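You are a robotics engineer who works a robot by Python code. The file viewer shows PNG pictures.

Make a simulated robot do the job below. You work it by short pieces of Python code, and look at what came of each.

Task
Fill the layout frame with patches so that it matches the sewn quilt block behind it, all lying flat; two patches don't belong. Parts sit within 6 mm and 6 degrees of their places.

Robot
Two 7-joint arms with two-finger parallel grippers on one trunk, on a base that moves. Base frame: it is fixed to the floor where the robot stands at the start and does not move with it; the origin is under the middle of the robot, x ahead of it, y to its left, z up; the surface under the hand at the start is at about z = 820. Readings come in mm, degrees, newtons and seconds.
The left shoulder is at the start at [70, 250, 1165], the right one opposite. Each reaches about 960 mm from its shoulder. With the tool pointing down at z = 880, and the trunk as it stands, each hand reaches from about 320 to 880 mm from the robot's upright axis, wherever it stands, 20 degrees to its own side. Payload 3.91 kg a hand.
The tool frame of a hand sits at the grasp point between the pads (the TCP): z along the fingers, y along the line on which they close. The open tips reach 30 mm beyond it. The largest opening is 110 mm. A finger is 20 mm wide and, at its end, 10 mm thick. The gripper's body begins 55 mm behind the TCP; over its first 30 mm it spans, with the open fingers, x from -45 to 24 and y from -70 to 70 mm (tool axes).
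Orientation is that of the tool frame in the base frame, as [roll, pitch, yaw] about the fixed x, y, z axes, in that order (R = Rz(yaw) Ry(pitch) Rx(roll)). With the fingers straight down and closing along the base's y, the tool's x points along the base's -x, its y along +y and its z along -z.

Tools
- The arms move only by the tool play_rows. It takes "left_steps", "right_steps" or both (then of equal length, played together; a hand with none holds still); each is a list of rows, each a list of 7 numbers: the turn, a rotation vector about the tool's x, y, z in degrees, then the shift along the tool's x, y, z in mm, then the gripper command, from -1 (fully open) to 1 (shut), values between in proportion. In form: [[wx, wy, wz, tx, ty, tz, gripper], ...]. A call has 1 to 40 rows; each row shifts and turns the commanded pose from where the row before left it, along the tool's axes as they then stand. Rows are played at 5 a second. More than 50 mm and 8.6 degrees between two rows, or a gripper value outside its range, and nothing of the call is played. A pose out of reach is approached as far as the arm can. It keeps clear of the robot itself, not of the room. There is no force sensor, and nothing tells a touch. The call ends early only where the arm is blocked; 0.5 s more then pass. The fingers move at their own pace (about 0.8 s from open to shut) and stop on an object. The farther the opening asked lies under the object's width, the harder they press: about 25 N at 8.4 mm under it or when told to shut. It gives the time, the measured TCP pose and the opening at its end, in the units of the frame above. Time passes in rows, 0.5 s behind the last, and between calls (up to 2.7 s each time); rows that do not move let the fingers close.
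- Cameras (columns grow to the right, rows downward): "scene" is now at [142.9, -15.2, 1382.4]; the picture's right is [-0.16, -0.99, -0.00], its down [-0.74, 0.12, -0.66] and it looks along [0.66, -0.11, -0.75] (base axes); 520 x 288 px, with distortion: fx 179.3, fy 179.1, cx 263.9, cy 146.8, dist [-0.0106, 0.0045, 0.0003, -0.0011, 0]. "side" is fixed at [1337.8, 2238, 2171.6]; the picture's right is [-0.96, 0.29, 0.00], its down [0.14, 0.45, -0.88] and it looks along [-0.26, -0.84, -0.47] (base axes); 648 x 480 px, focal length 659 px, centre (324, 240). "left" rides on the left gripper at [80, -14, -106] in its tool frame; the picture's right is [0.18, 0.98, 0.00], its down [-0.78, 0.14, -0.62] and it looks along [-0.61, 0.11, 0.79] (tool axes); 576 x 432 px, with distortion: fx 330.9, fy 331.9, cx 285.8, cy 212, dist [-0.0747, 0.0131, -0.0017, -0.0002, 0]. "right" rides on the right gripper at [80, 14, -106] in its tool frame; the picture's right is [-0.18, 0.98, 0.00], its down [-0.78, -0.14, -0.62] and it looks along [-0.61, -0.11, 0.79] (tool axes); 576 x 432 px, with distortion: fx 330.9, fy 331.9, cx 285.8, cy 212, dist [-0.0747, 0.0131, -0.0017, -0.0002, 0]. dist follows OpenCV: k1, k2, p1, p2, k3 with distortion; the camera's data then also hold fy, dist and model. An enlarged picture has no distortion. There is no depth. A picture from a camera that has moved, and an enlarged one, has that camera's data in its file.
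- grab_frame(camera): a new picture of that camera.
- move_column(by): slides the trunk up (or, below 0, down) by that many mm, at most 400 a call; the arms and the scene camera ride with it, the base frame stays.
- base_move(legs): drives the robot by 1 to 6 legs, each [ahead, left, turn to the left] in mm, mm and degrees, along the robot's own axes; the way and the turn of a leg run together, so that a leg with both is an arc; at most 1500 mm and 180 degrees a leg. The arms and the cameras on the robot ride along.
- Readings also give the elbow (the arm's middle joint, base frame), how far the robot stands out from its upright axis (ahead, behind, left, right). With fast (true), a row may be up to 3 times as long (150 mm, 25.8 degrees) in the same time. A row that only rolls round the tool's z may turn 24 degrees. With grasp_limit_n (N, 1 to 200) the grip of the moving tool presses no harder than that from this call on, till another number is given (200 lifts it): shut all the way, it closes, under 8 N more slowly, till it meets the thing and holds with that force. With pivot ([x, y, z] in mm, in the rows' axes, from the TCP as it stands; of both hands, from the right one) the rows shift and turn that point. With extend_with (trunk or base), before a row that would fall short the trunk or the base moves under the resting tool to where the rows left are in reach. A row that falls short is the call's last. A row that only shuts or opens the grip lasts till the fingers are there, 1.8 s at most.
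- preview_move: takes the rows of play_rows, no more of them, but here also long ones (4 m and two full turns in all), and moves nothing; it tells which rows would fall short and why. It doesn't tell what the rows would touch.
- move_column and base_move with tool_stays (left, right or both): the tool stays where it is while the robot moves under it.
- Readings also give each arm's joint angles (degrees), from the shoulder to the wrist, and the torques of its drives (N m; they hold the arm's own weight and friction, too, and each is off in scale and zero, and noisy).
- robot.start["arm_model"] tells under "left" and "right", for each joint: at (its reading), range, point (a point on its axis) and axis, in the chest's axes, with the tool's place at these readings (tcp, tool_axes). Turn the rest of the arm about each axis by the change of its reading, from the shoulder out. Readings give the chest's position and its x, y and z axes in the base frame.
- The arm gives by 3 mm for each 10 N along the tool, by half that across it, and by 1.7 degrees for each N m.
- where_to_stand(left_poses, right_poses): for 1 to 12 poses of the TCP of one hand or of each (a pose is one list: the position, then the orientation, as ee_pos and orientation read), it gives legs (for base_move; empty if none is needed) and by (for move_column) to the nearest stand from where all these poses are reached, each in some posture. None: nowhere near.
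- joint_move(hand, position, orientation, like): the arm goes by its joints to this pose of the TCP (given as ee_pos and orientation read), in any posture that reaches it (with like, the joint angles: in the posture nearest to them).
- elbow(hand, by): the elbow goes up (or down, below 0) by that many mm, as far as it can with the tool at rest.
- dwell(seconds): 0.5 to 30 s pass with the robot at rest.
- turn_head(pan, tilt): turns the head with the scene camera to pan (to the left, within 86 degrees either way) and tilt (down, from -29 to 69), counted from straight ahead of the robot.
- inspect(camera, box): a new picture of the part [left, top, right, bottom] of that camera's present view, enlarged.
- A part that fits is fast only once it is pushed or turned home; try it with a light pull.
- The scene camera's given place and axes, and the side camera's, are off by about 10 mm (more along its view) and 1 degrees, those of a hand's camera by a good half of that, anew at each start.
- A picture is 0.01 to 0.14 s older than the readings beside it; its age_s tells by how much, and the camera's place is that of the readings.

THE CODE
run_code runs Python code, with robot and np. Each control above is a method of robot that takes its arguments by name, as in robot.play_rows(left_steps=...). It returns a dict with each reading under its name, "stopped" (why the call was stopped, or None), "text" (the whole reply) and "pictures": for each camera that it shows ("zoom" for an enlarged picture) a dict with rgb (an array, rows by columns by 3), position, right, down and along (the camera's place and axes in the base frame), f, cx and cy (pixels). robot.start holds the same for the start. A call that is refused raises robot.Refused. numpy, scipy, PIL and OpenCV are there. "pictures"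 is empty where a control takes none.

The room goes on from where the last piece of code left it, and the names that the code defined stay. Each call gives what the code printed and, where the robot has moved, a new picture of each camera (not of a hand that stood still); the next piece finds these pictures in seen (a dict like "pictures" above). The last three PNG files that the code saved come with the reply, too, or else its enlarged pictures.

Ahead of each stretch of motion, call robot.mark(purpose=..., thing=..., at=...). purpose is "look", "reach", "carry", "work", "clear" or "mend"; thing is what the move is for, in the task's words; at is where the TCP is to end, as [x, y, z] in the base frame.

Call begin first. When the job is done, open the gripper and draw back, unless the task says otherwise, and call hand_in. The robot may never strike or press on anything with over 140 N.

Request:
begin()

```text
The code runs in /workdir/runs/start0.
time_s: 0.0
left_ee_pos: [553.7, 114.7, 1064.2]
left_orientation: [180.0, -0.1, -179.9]
left_grip_width: 109.8
left_joint angles: [78.2, 28.7, -60.5, 104.0, 84.8, -115.3, 71.3]
left_joint torques: [17.56, -2.99, 5.98, -2.64, -0.23, 0.23, -0.2]
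left_elbow: [427.9, 424.9, 1099.6]
right_ee_pos: [491.2, -329.8, 1117.2]
right_orientation: [-180.0, 0.0, 180.0]
right_grip_width: 110.0
right_joint angles: [83.0, 60.8, -57.5, 115.0, -81.7, 115.2, -125.0]
right_joint torques: [17.31, 1.36, 11.3, -0.33, 0.14, 0.0, -0.05]
right_elbow: [280.8, -591.0, 1147.4]
trunk travel left (down, up): [-600.0, 340.0]
robot x, y, heading: [1.3, 0.8, -0.1]
stands out: [605.0, 290.0, 506.0, 675.0]
chest position: [4.5, -1.5, 1164.1]
chest axes: [[1.0, 0.0, -0.0039], [0.0, 1.0, 0.0008], [0.0039, -0.0008, 1.0]]
head pan, tilt: [-9.2, 48.2]
at 0 s; pictures: scene, right, left, side
```

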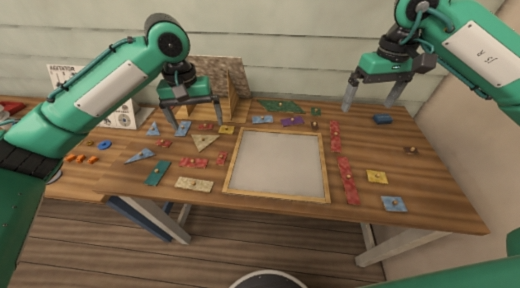

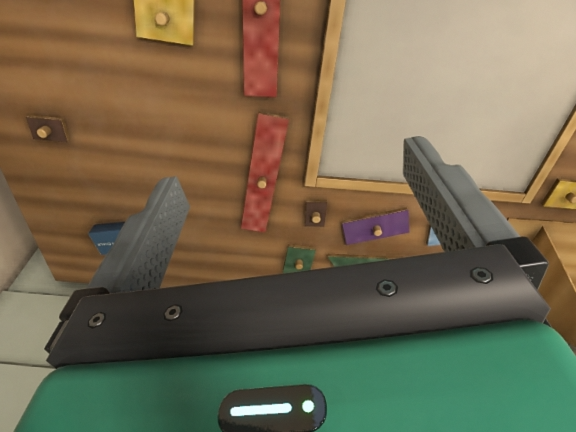

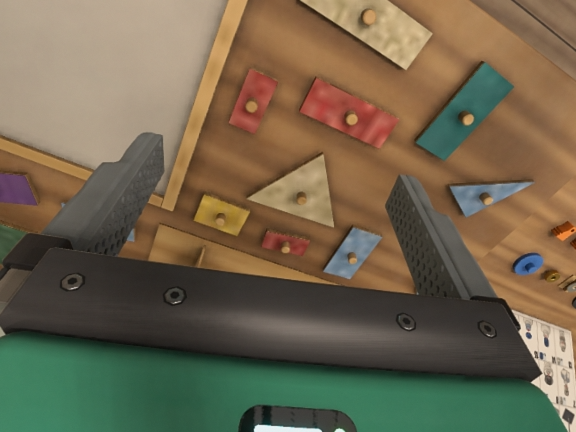

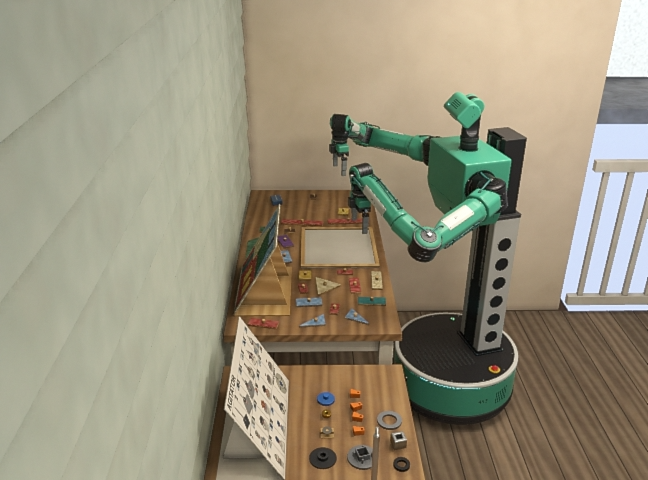

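```python
from PIL import Image
print(robot.start.keys())
print(robot.start['arm_model'])
def sv(p,name):
    Image.fromarray(p['rgb']).save(name)
r=robot.inspect(camera='scene',box=[140,40,290,140]); sv(r['pictures']['zoom'],'a.png'); print(r['text'])
r=robot.inspect(camera='side',box=[215,185,405,345]); sv(r['pictures']['zoom'],'b.png')
r=robot.inspect(camera='scene',box=[100,80,440,230]); sv(r['pictures']['zoom'],'c.png')
print({k:(v if k!='rgb' else v.shape) for k,v in r['pictures']['zoom'].items()})
```

```text
dict_keys(['stopped', 'text', 'time_s', 'left_ee_pos', 'left_orientation', 'left_grip_width', 'left_joint angles', 'left_joint torques', 'left_elbow', 'right_ee_pos', 'right_orientation', 'right_grip_width', 'right_joint angles', 'right_joint torques', 'right_elbow', 'trunk travel left (down, up)', 'robot x, y, heading', 'stands out', 'chest position', 'chest axes', 'head pan, tilt', 'pictures', 'arm_model'])
{'left': {'at': [78.16, 28.73, -60.49, 103.97, 84.81, -115.29, 71.33], 'range': [[-66.0, 170.0], [-23.0, 147.0], [-147.0, 147.0], [2.0, 144.0], [-164.0, 164.0], [-115.0, 115.0], [-172.0, 172.0]], 'point': [[65.5, 175.4, 0.4], [65.5, 251.0, 0.4], [168.6, 308.6, -20.9], [419.3, 427.9, -62.4], [472.3, 332.2, -13.1], [544.4, 116.8, 95.1], [544.8, 116.7, 40.1]], 'axis': [[0.0, -1.0, 0.0008], [0.2014, 0.0008, 0.9795], [-0.8589, -0.4805, 0.177], [0.0566, -0.4327, -0.8998], [-0.2866, 0.8562, -0.4298], [-0.9473, -0.3202, -0.0062], [-0.0068, 0.0007, 1.0]], 'slides': [False, False, False, False, False, False, False], 'tcp': [545.7, 116.6, -94.9], 'tool_axes': [[-1.0, -0.0001, -0.0068], [-0.0001, 1.0, -0.0007], [0.0068, -0.0007, -1.0]]}, 'right': {'at': [82.97, 60.84, -57.49, 115.02, -81.68, 115.18, -124.97], 'range': [[-66.0, 170.0], [-23.0, 147.0], [-147.0, 147.0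], [2.0, 144.0], [-164.0, 164.0], [-115.0, 115.0], [-172.0, 172.0]], 'point': [[65.5, -173.4, 0.7], [65.5, -249.0, 0.8], [123.6, -353.8, -6.1], [275.0, -590.1, -13.1], [351.5, -514.6, 40.3], [481.3, -327.9, 148.1], [481.6, -328.0, 93.1]], 'axis': [[0.0, -1.0, 0.0008], [-0.1186, -0.0008, -0.9929], [0.4839, -0.8733, -0.0571], [-0.366, -0.2612, 0.8932], [0.5157, 0.742, 0.4283], [-0.8195, 0.5731, -0.0061], [0.0068, -0.001, -1.0]], 'slides': [False, False, False, False, False, False, False], 'tcp': [482.5, -328.1, -41.9], 'tool_axes': [[-1.0, -0.0001, -0.0068], [-0.0001, 1.0, -0.001], [0.0068, -0.001, -1.0]]}}
2.87 times; it has an f, cx and cy of its own
{'position': array([ 142.9,  -15.2, 1382.4]), 'right': array([-1.592e-01, -9.872e-01, -2.000e-04]), 'down': array([-0.7385,  0.1193, -0.6637]), 'along': array([ 0.6552, -0.1055, -0.748 ]), 'f': 272.4, 'cx': 249.6, 'cy': 131.9, 'age_s': 0.044, 'rgb': (289, 520, 3)}
at 0 s; pictures: a.png, b.png, c.png
```

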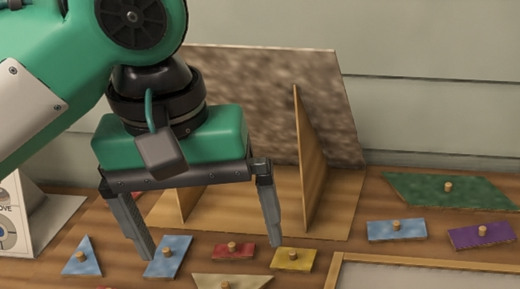

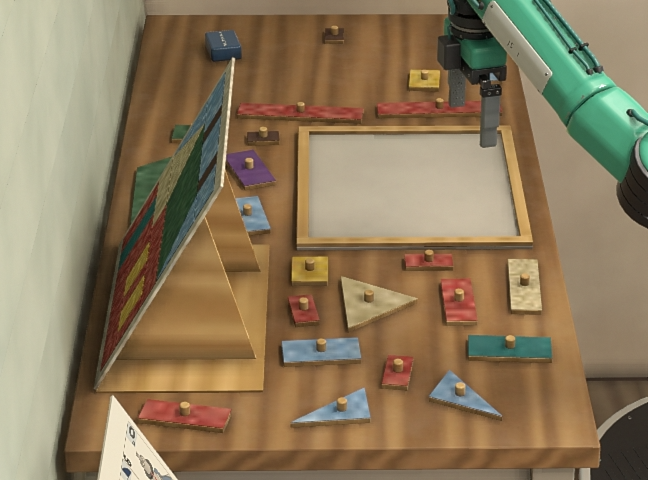

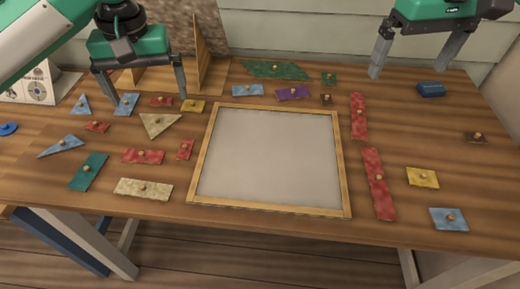

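```python
Z={}
r=robot.inspect(camera='side',box=[225,200,300,320]); Z['q']=r['pictures']['zoom']; sv(Z['q'],'a.png'); print(r['text'])
r=robot.inspect(camera='side',box=[230,255,338,335]); Z['s1']=r['pictures']['zoom']; sv(Z['s1'],'b.png');print(r['text'])
r=robot.inspect(camera='side',box=[300,255,408,335]); Z['s2']=r['pictures']['zoom']; sv(Z['s2'],'c.png');print(r['text'])
for k,p in robot.start['pictures'].items(): print(k,{k:(v if k!='rgb' else v.shape) for k,v in p.items()})
```

```text
4.00 times; it has an f, cx and cy of its own
6.00 times; it has an f, cx and cy of its own
6.00 times; it has an f, cx and cy of its own
scene {'position': array([ 142.9,  -15.2, 1382.4]), 'right': array([-1.592e-01, -9.872e-01, -2.000e-04]), 'down': array([-0.7385,  0.1193, -0.6637]), 'along': array([ 0.6552, -0.1055, -0.748 ]), 'f': 179.3, 'cx': 263.9, 'cy': 146.8, 'fy': 179.1, 'dist': array([-0.0106,  0.0045,  0.0003, -0.0011,  0.    ]), 'model': 'radial', 'age_s': 0.044, 'rgb': (288, 520, 3)}
right {'position': array([ 410.7, -315.3, 1224. ]), 'right': array([1.785e-01, 9.839e-01, 3.000e-04]), 'down': array([ 0.7756, -0.1408,  0.6154]), 'along': array([ 0.6055, -0.1096, -0.7882]), 'f': 330.9, 'cx': 285.8, 'cy': 212.0, 'fy': 331.9, 'dist': array([-0.0747,  0.0131, -0.0017, -0.0002,  0.    ]), 'model': 'radial', 'age_s': 0.039, 'rgb': (432, 576, 3)}
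left {'position': array([ 474.8,  102.2, 1172.1]), 'right': array([-0.1798,  0.9837,  0.0023]), 'down': array([0.777 , 0.1405, 0.6137]), 'along': array([ 0.6034,  0.1121, -0.7896]), 'f': 330.9, 'cx': 285.8, 'cy': 212.0, 'fy': 331.9, 'dist': array([-0.0747,  0.0131, -0.0017, -0.0002,  0.    ]), 'model': 'radial', 'age_s': 0.025, 'rgb': (432, 576, 3)}
side {'position': array([1337.8, 2238. , 2171.6]), 'right': array([-0.9565,  0.2919,  0.    ]), 'down': array([ 0.1371,  0.4491, -0.8829]), 'along': array([-0.2577, -0.8445, -0.4696]), 'f': 659.4, 'cx': 324.0, 'cy': 240.0, 'age_s': 0.047, 'rgb': (480, 648, 3)}
at 0 s; pictures: a.png, b.png, c.png
```

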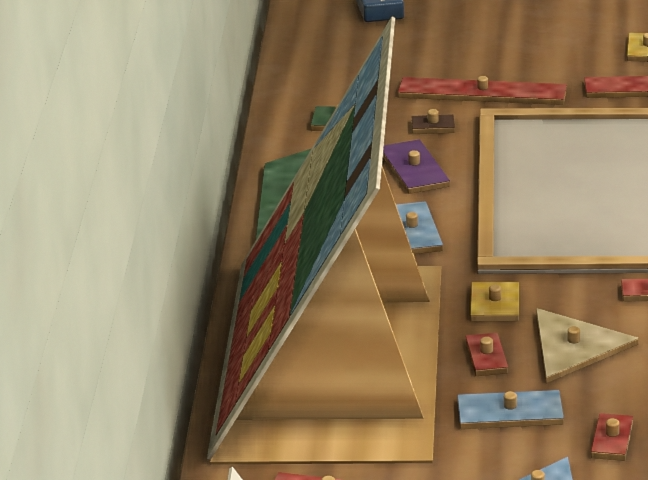

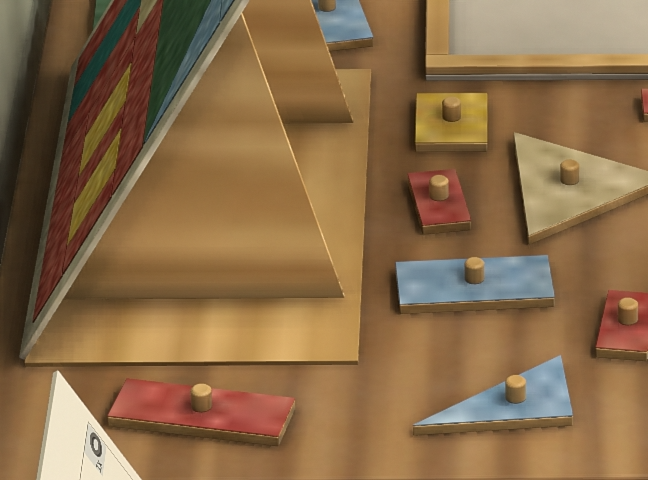

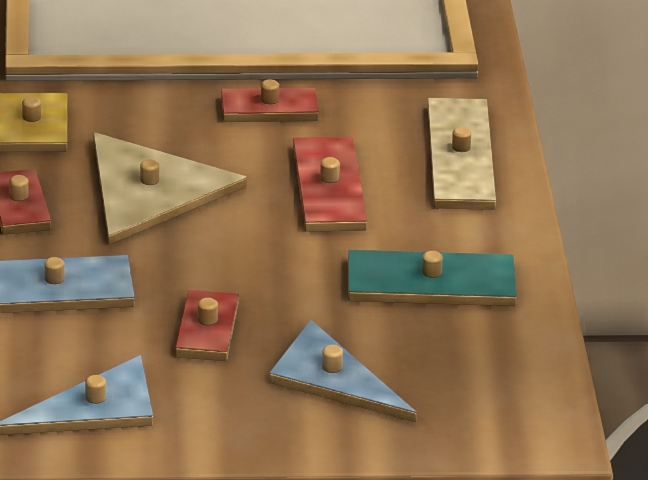

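```python
import cv2
def proj(p,P):
    P=np.asarray(P,float); d=P-p['position']
    x=d@p['right']; y=d@p['down']; z=d@p['along']
    a=x/z; b=y/z
    if 'dist' in p and p.get('dist') is not None:
        k1,k2,p1,p2,k3=p['dist']; r2=a*a+b*b
        k=1+k1*r2+k2*r2**2+k3*r2**3
        a,b=a*k+2*p1*a*b+p2*(r2+2*a*a), b*k+p1*(r2+2*b*b)+2*p2*a*b
    return np.stack([p['cx']+p['f']*a,p['cy']+p.get('fy',p['f'])*b],-1)
def ray(p,uv):
    uv=np.asarray(uv,float)
    a=(uv[...,0]-p['cx'])/p['f']; b=(uv[...,1]-p['cy'])/p.get('fy',p['f'])
    if 'dist' in p and p.get('dist') is not None:
        k1,k2,p1,p2,k3=p['dist']; a0,b0=a.copy(),b.copy()
        for _ in range(20):
            r2=a*a+b*b; k=1+k1*r2+k2*r2**2+k3*r2**3
            a,b=(a0-(2*p1*a*b+p2*(r2+2*a*a)))/k,(b0-(p1*(r2+2*b*b)+2*p2*a*b))/k
    return a[...,None]*p['right']+b[...,None]*p['down']+p['along']
def bp(p,uv,z):
    d=ray(p,uv); t=(z-p['position'][2])/d[...,2]
    return p['position']+t[...,None]*d
def zoom(cam,box):
    return robot.inspect(camera=cam,box=[float(b) for b in box])['pictures']['zoom']
Z['q1']=zoom('side',[210,200,318,280]); sv(Z['q1'],'a.png')
Z['q2']=zoom('side',[210,245,318,325]); sv(Z['q2'],'b.png')
Z['s3']=zoom('side',[240,185,348,265]); sv(Z['s3'],'c.png')
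for k in ['q','q1','q2']: print(k,Z[k]['f'],Z[k]['cx'],Z[k]['cy'])
```

```text
q 2637.6 570.0 160.0
q1 3956.4 684.0 240.0
q2 3956.4 684.0 -30.0
at 0 s; pictures: a.png, b.png, c.png
```

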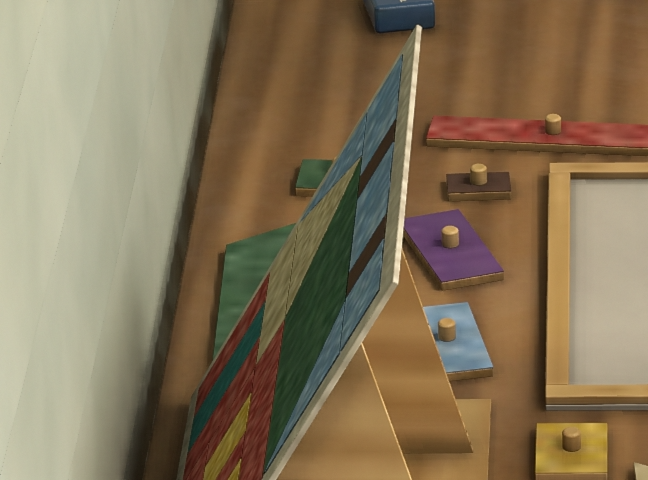

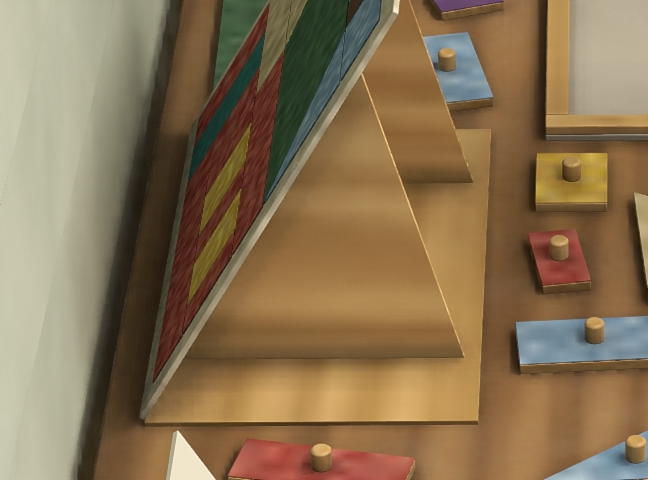

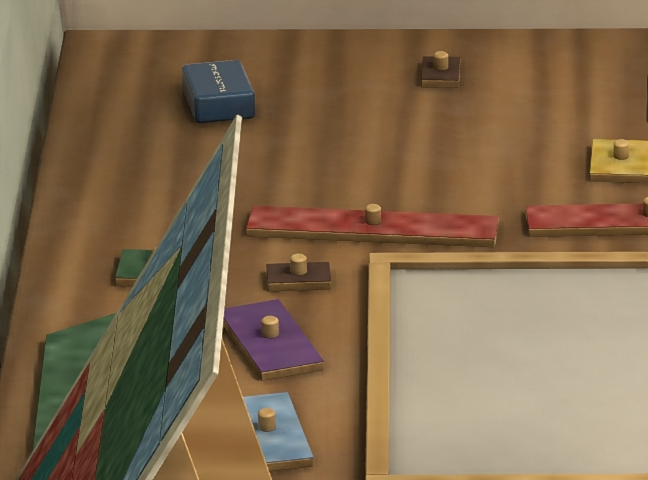

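```python
st=np.zeros((750,648,3),np.uint8); st[270:]=Z['q2']['rgb']; st[:480]=Z['q1']['rgb']
src=np.float32([[404,53],[380,288],[154,652],[196,392]])
# seen from +x looking to -x : right of the picture is +y (near the side camera)
dst=np.float32([[60,60],[780,60],[780,780],[60,780]])
H=cv2.getPerspectiveTransform(src,dst)
w=cv2.warpPerspective(st,H,(840,840),flags=cv2.INTER_CUBIC)
Image.fromarray(w).save('a.png')
Image.fromarray(cv2.resize(st[:700,120:440],None,fx=2,fy=2,interpolation=cv2.INTER_CUBIC)).save('b.png')
```

```text
at 0 s; pictures: a.png, b.png
```

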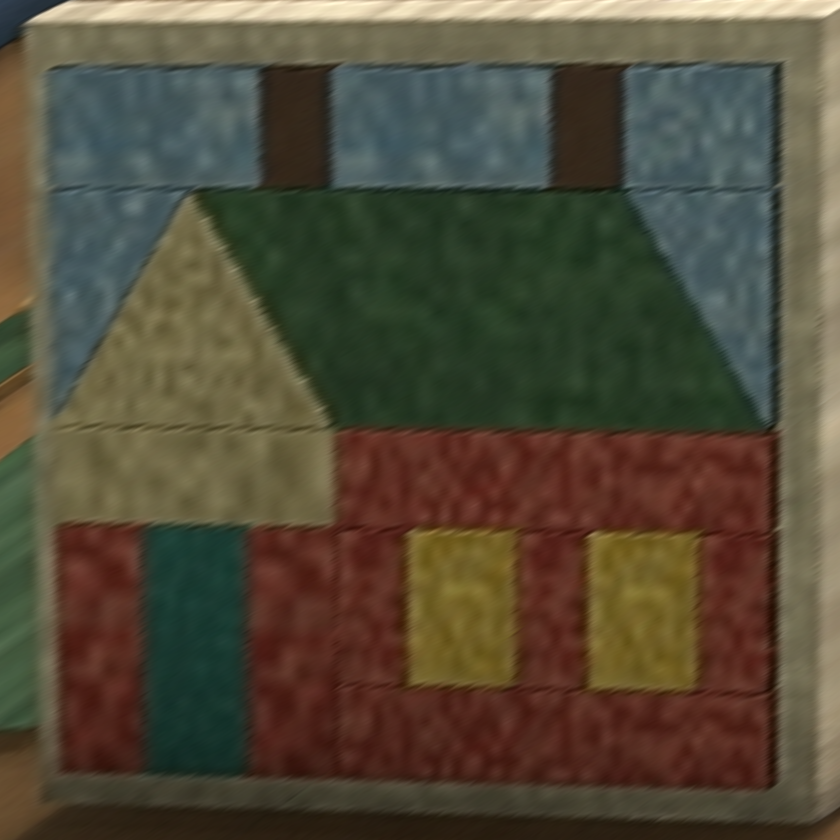

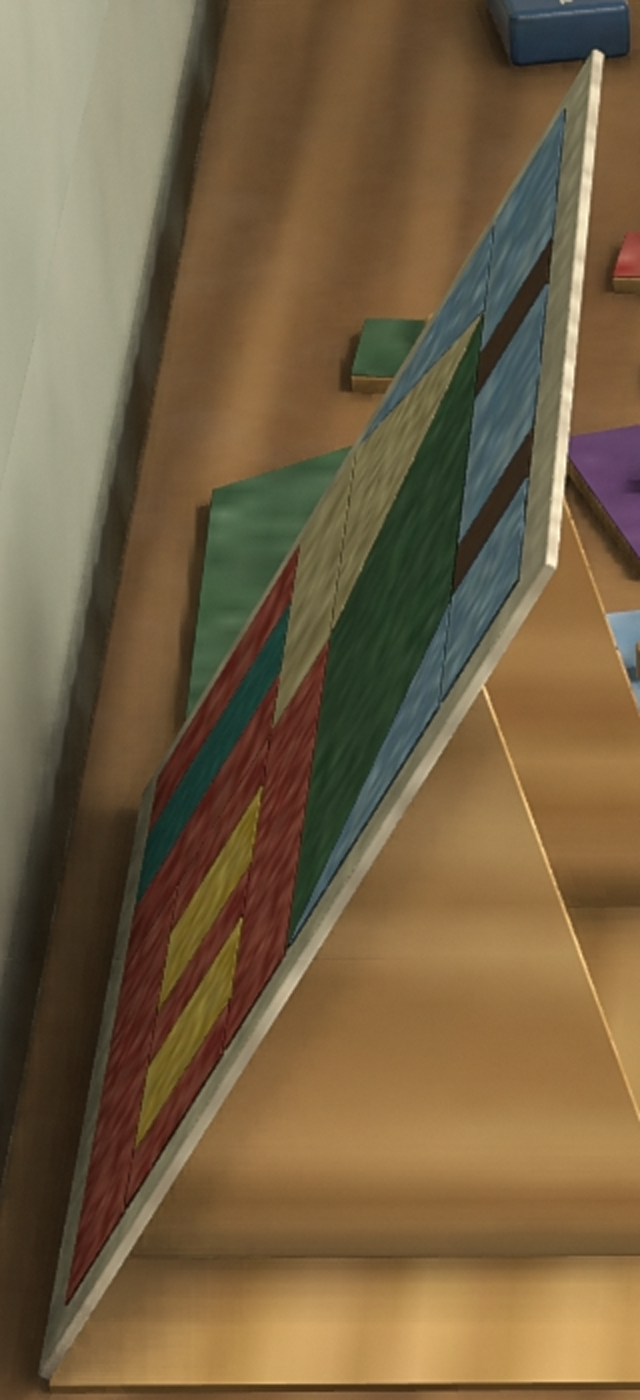

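```python
SZ={'scene':(520,288),'side':(648,480),'left':(576,432),'right':(576,432)}
def tiles(cam,box,mag,ov=0.12):
    W,Hh=SZ[cam]; tw,th=W/mag,Hh/mag
    nx=max(1,int(np.ceil((box[2]-box[0]-tw)/(tw*(1-ov))))+1); ny=max(1,int(np.ceil((box[3]-box[1]-th)/(th*(1-ov))))+1)
    out=[]
    for y in np.linspace(box[1],max(box[1],box[3]-th),ny):
        for x in np.linspace(box[0],max(box[0],box[2]-tw),nx):
            out.append(zoom(cam,[x,y,min(W,x+tw),min(Hh,y+th)]))
    return out
def mosaic(ts,f=None):
    # one pinhole picture from tiles of the same pose
    if f is None: f=np.median([t['f'] for t in ts])
    lo=np.array([1e9,1e9]);hi=-lo
    for t in ts:
        h,w=t['rgb'].shape[:2]
        lo=np.minimum(lo,[(0-t['cx'])/t['f'],(0-t['cy'])/t['f']]); hi=np.maximum(hi,[(w-t['cx'])/t['f'],(h-t['cy'])/t['f']])
    W,Hh=np.ceil((hi-lo)*f).astype(int); cx,cy=-lo*f
    acc=np.zeros((Hh,W,3),np.float32); wt=np.zeros((Hh,W),np.float32)
    for t in ts:
        h,w=t['rgb'].shape[:2]; s=f/t['f']
        # pixel centres at +0.5
        M=np.array([[s,0,cx-s*t['cx']+0.5*s-0.5],[0,s,cy-s*t['cy']+0.5*s-0.5]])
        wx=np.minimum(np.arange(w)+1,w-np.arange(w)); wy=np.minimum(np.arange(h)+1,h-np.arange(h))
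        ww=(np.minimum(np.minimum(wx[None],wy[:,None]),30).astype(np.float32))**2
        a=cv2.warpAffine(t['rgb'].astype(np.float32),M,(W,Hh),flags=cv2.INTER_CUBIC,borderMode=cv2.BORDER_REPLICATE)
        b=cv2.warpAffine(ww,M,(W,Hh))
        acc+=a*b[...,None]; wt+=b
    p={k:np.array(ts[0][k]) for k in ['position','right','down','along']}
    p.update(f=f,cx=cx-0.5,cy=cy-0.5,rgb=np.clip(acc/np.maximum(wt,1e-6)[...,None],0,255).astype(np.uint8))
    return p
def ortho(p,z,xr,yr,s=1.0):
    # picture: up = +x, right = -y ; s px per mm
    xs=xr[1]-np.arange(int((xr[1]-xr[0])*s))/s; ys=yr[1]-np.arange(int((yr[1]-yr[0])*s))/s
    X,Y=np.meshgrid(xs,ys,indexing='ij'); P=np.stack([X,Y,np.full_like(X,z)],-1)
    uv=proj(p,P).astype(np.float32)
    return cv2.remap(p['rgb'],uv[...,0],uv[...,1],cv2.INTER_CUBIC)
import time
t0=time.time()
T={}
T['scene']=tiles('scene',[110,85,440,225],6)
T['side']=tiles('side',[225,185,405,345],6)
print(time.time()-t0,len(T['scene']),[round(t['f']) for t in T['scene']])
M0={k:mosaic(v) for k,v in T.items()}
sv(M0['scene'],'a.png')
Image.fromarray(ortho(M0['scene'],828,(300,950),(-550,550),1.4)).save('b.png')
Image.fromarray(ortho(M0['side'],828,(300,950),(-550,550),1.4)).save('c.png')
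```

```text
9.113505601882935 20 [1070, 1073, 1074, 1066, 1059, 1071, 1074, 1075, 1067, 1059, 1071, 1074, 1074, 1067, 1060, 1071, 1073, 1073, 1066, 1059]
at 0 s; pictures: a.png, b.png, c.png
```

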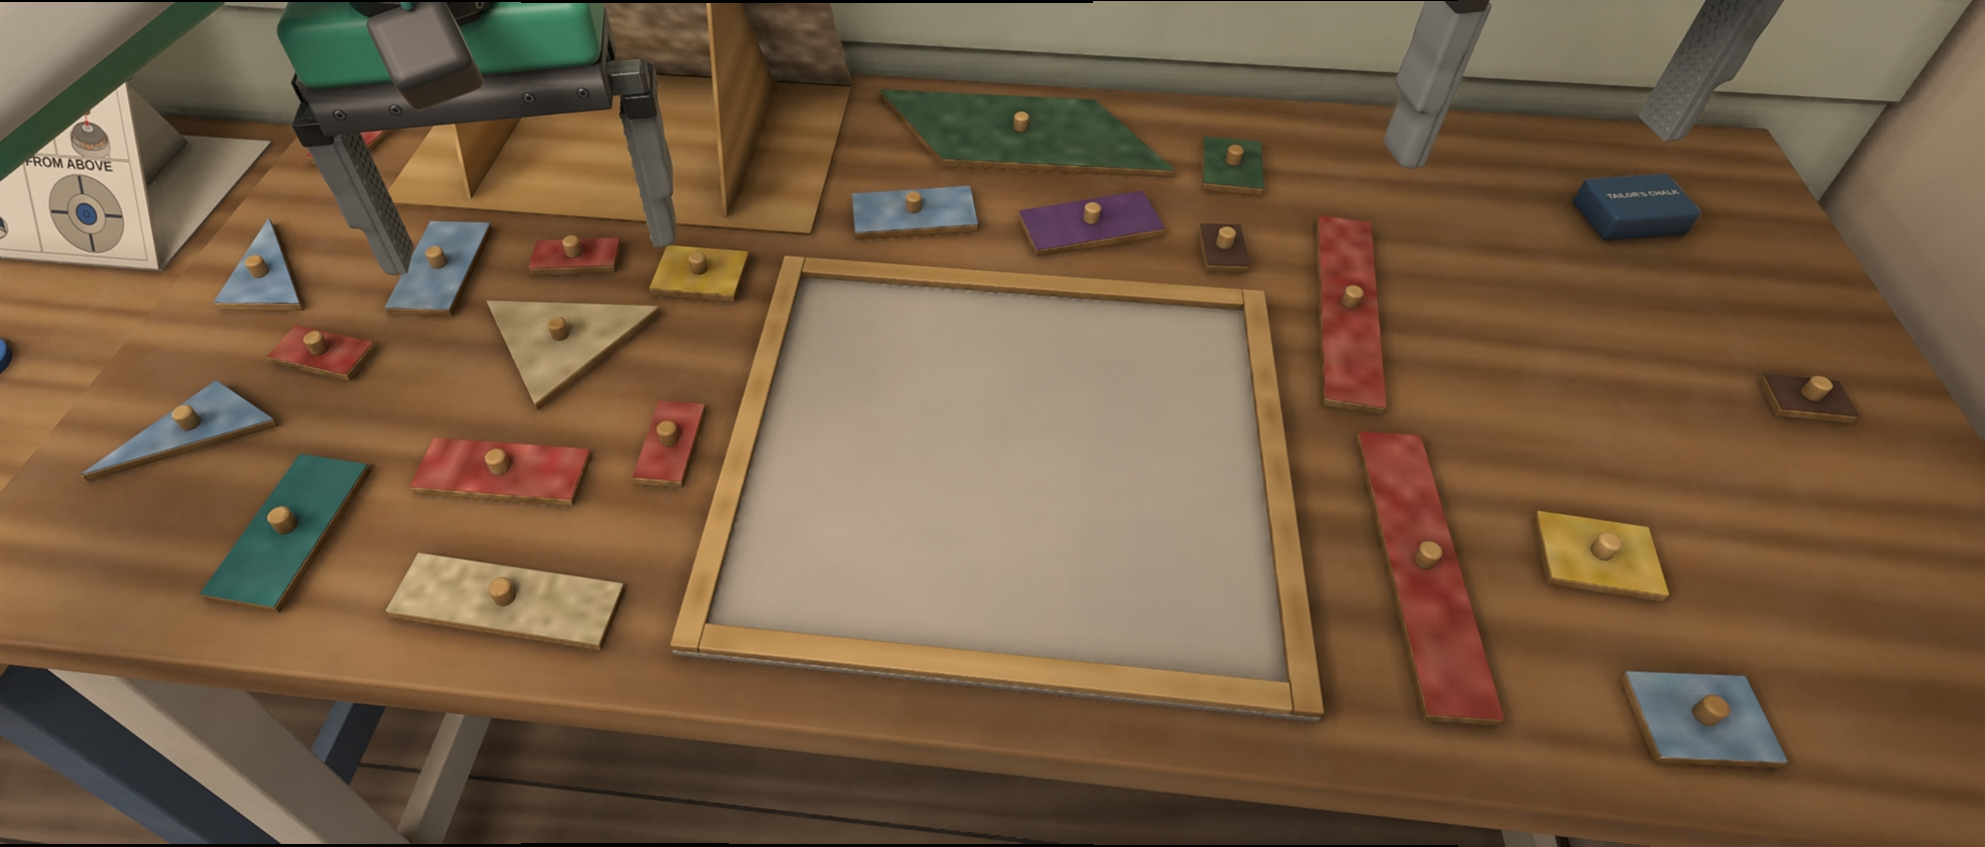

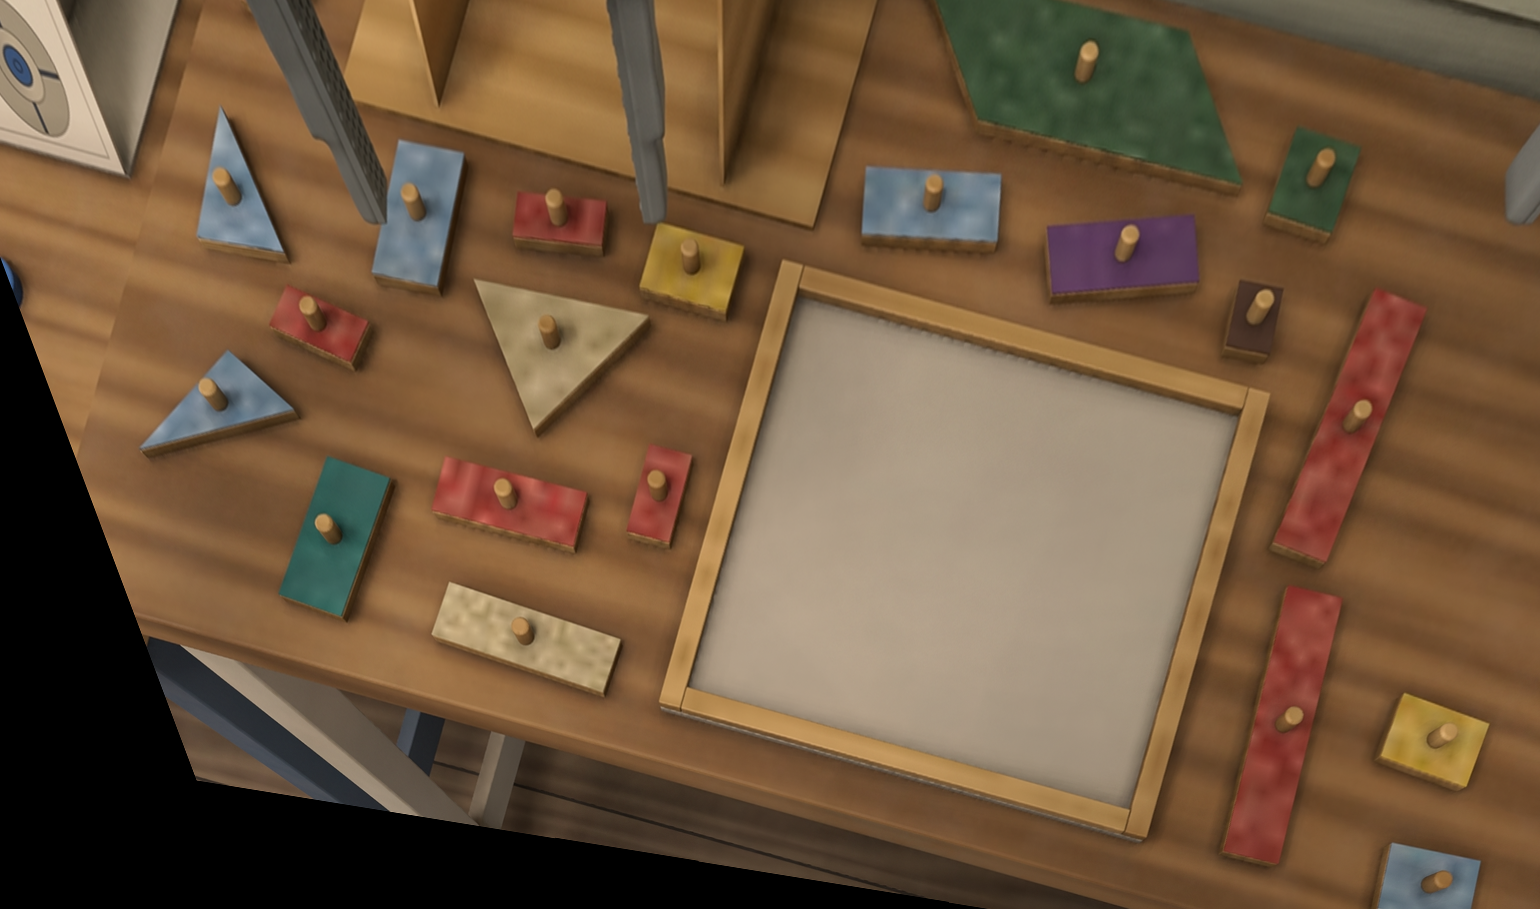

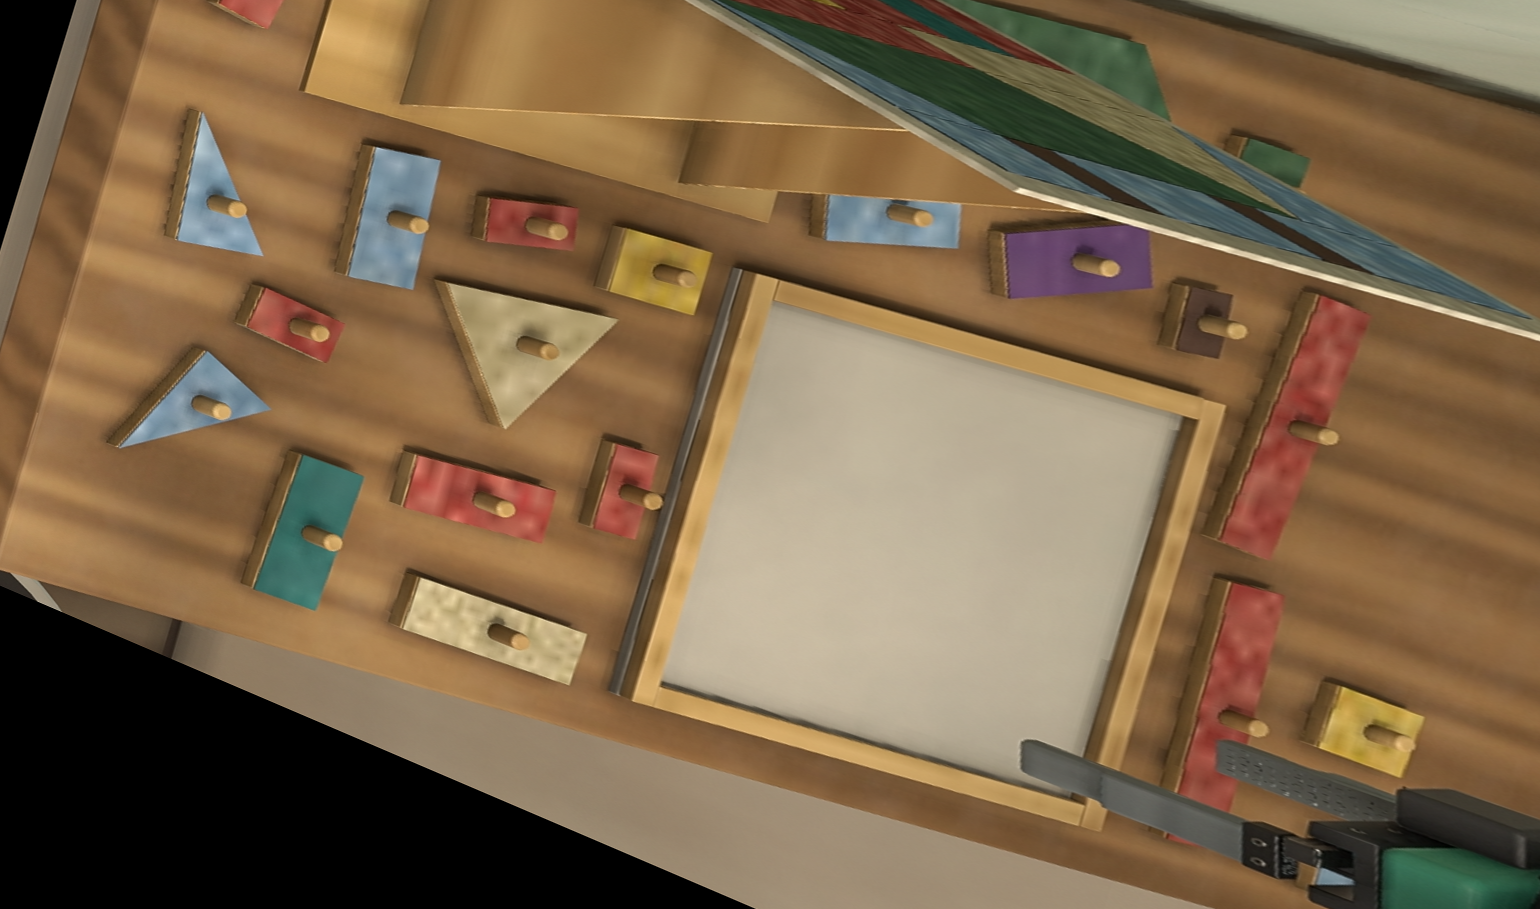

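```python
T['left']=tiles('left',[0,0,576,320],3.5)
T['right']=tiles('right',[0,0,576,320],3.5)
print([round(t['f']) for t in T['left']])
for k in ['left','right']: M0[k]=mosaic(T[k],f=1100)
sv(M0['left'],'a.png'); sv(M0['right'],'b.png'); sv(M0['side'],'c.png')
for k in M0: print(k,M0[k]['rgb'].shape,M0[k]['f'],M0[k]['cx'],M0[k]['cy'])
```

```text
[1026, 1096, 1094, 1021, 1052, 1134, 1132, 1047, 1048, 1132, 1130, 1043]
scene (847, 1985, 3) 1071.4 921.746865364851 373.5240913811008
side (960, 1080, 3) 3956.4 593.5 329.5
left (1158, 2071, 3) 1100 1025.2379444715052 761.5605229654294
right (1158, 2071, 3) 1100 1025.2379444715052 761.5605229654294
at 0 s; pictures: c.png
```

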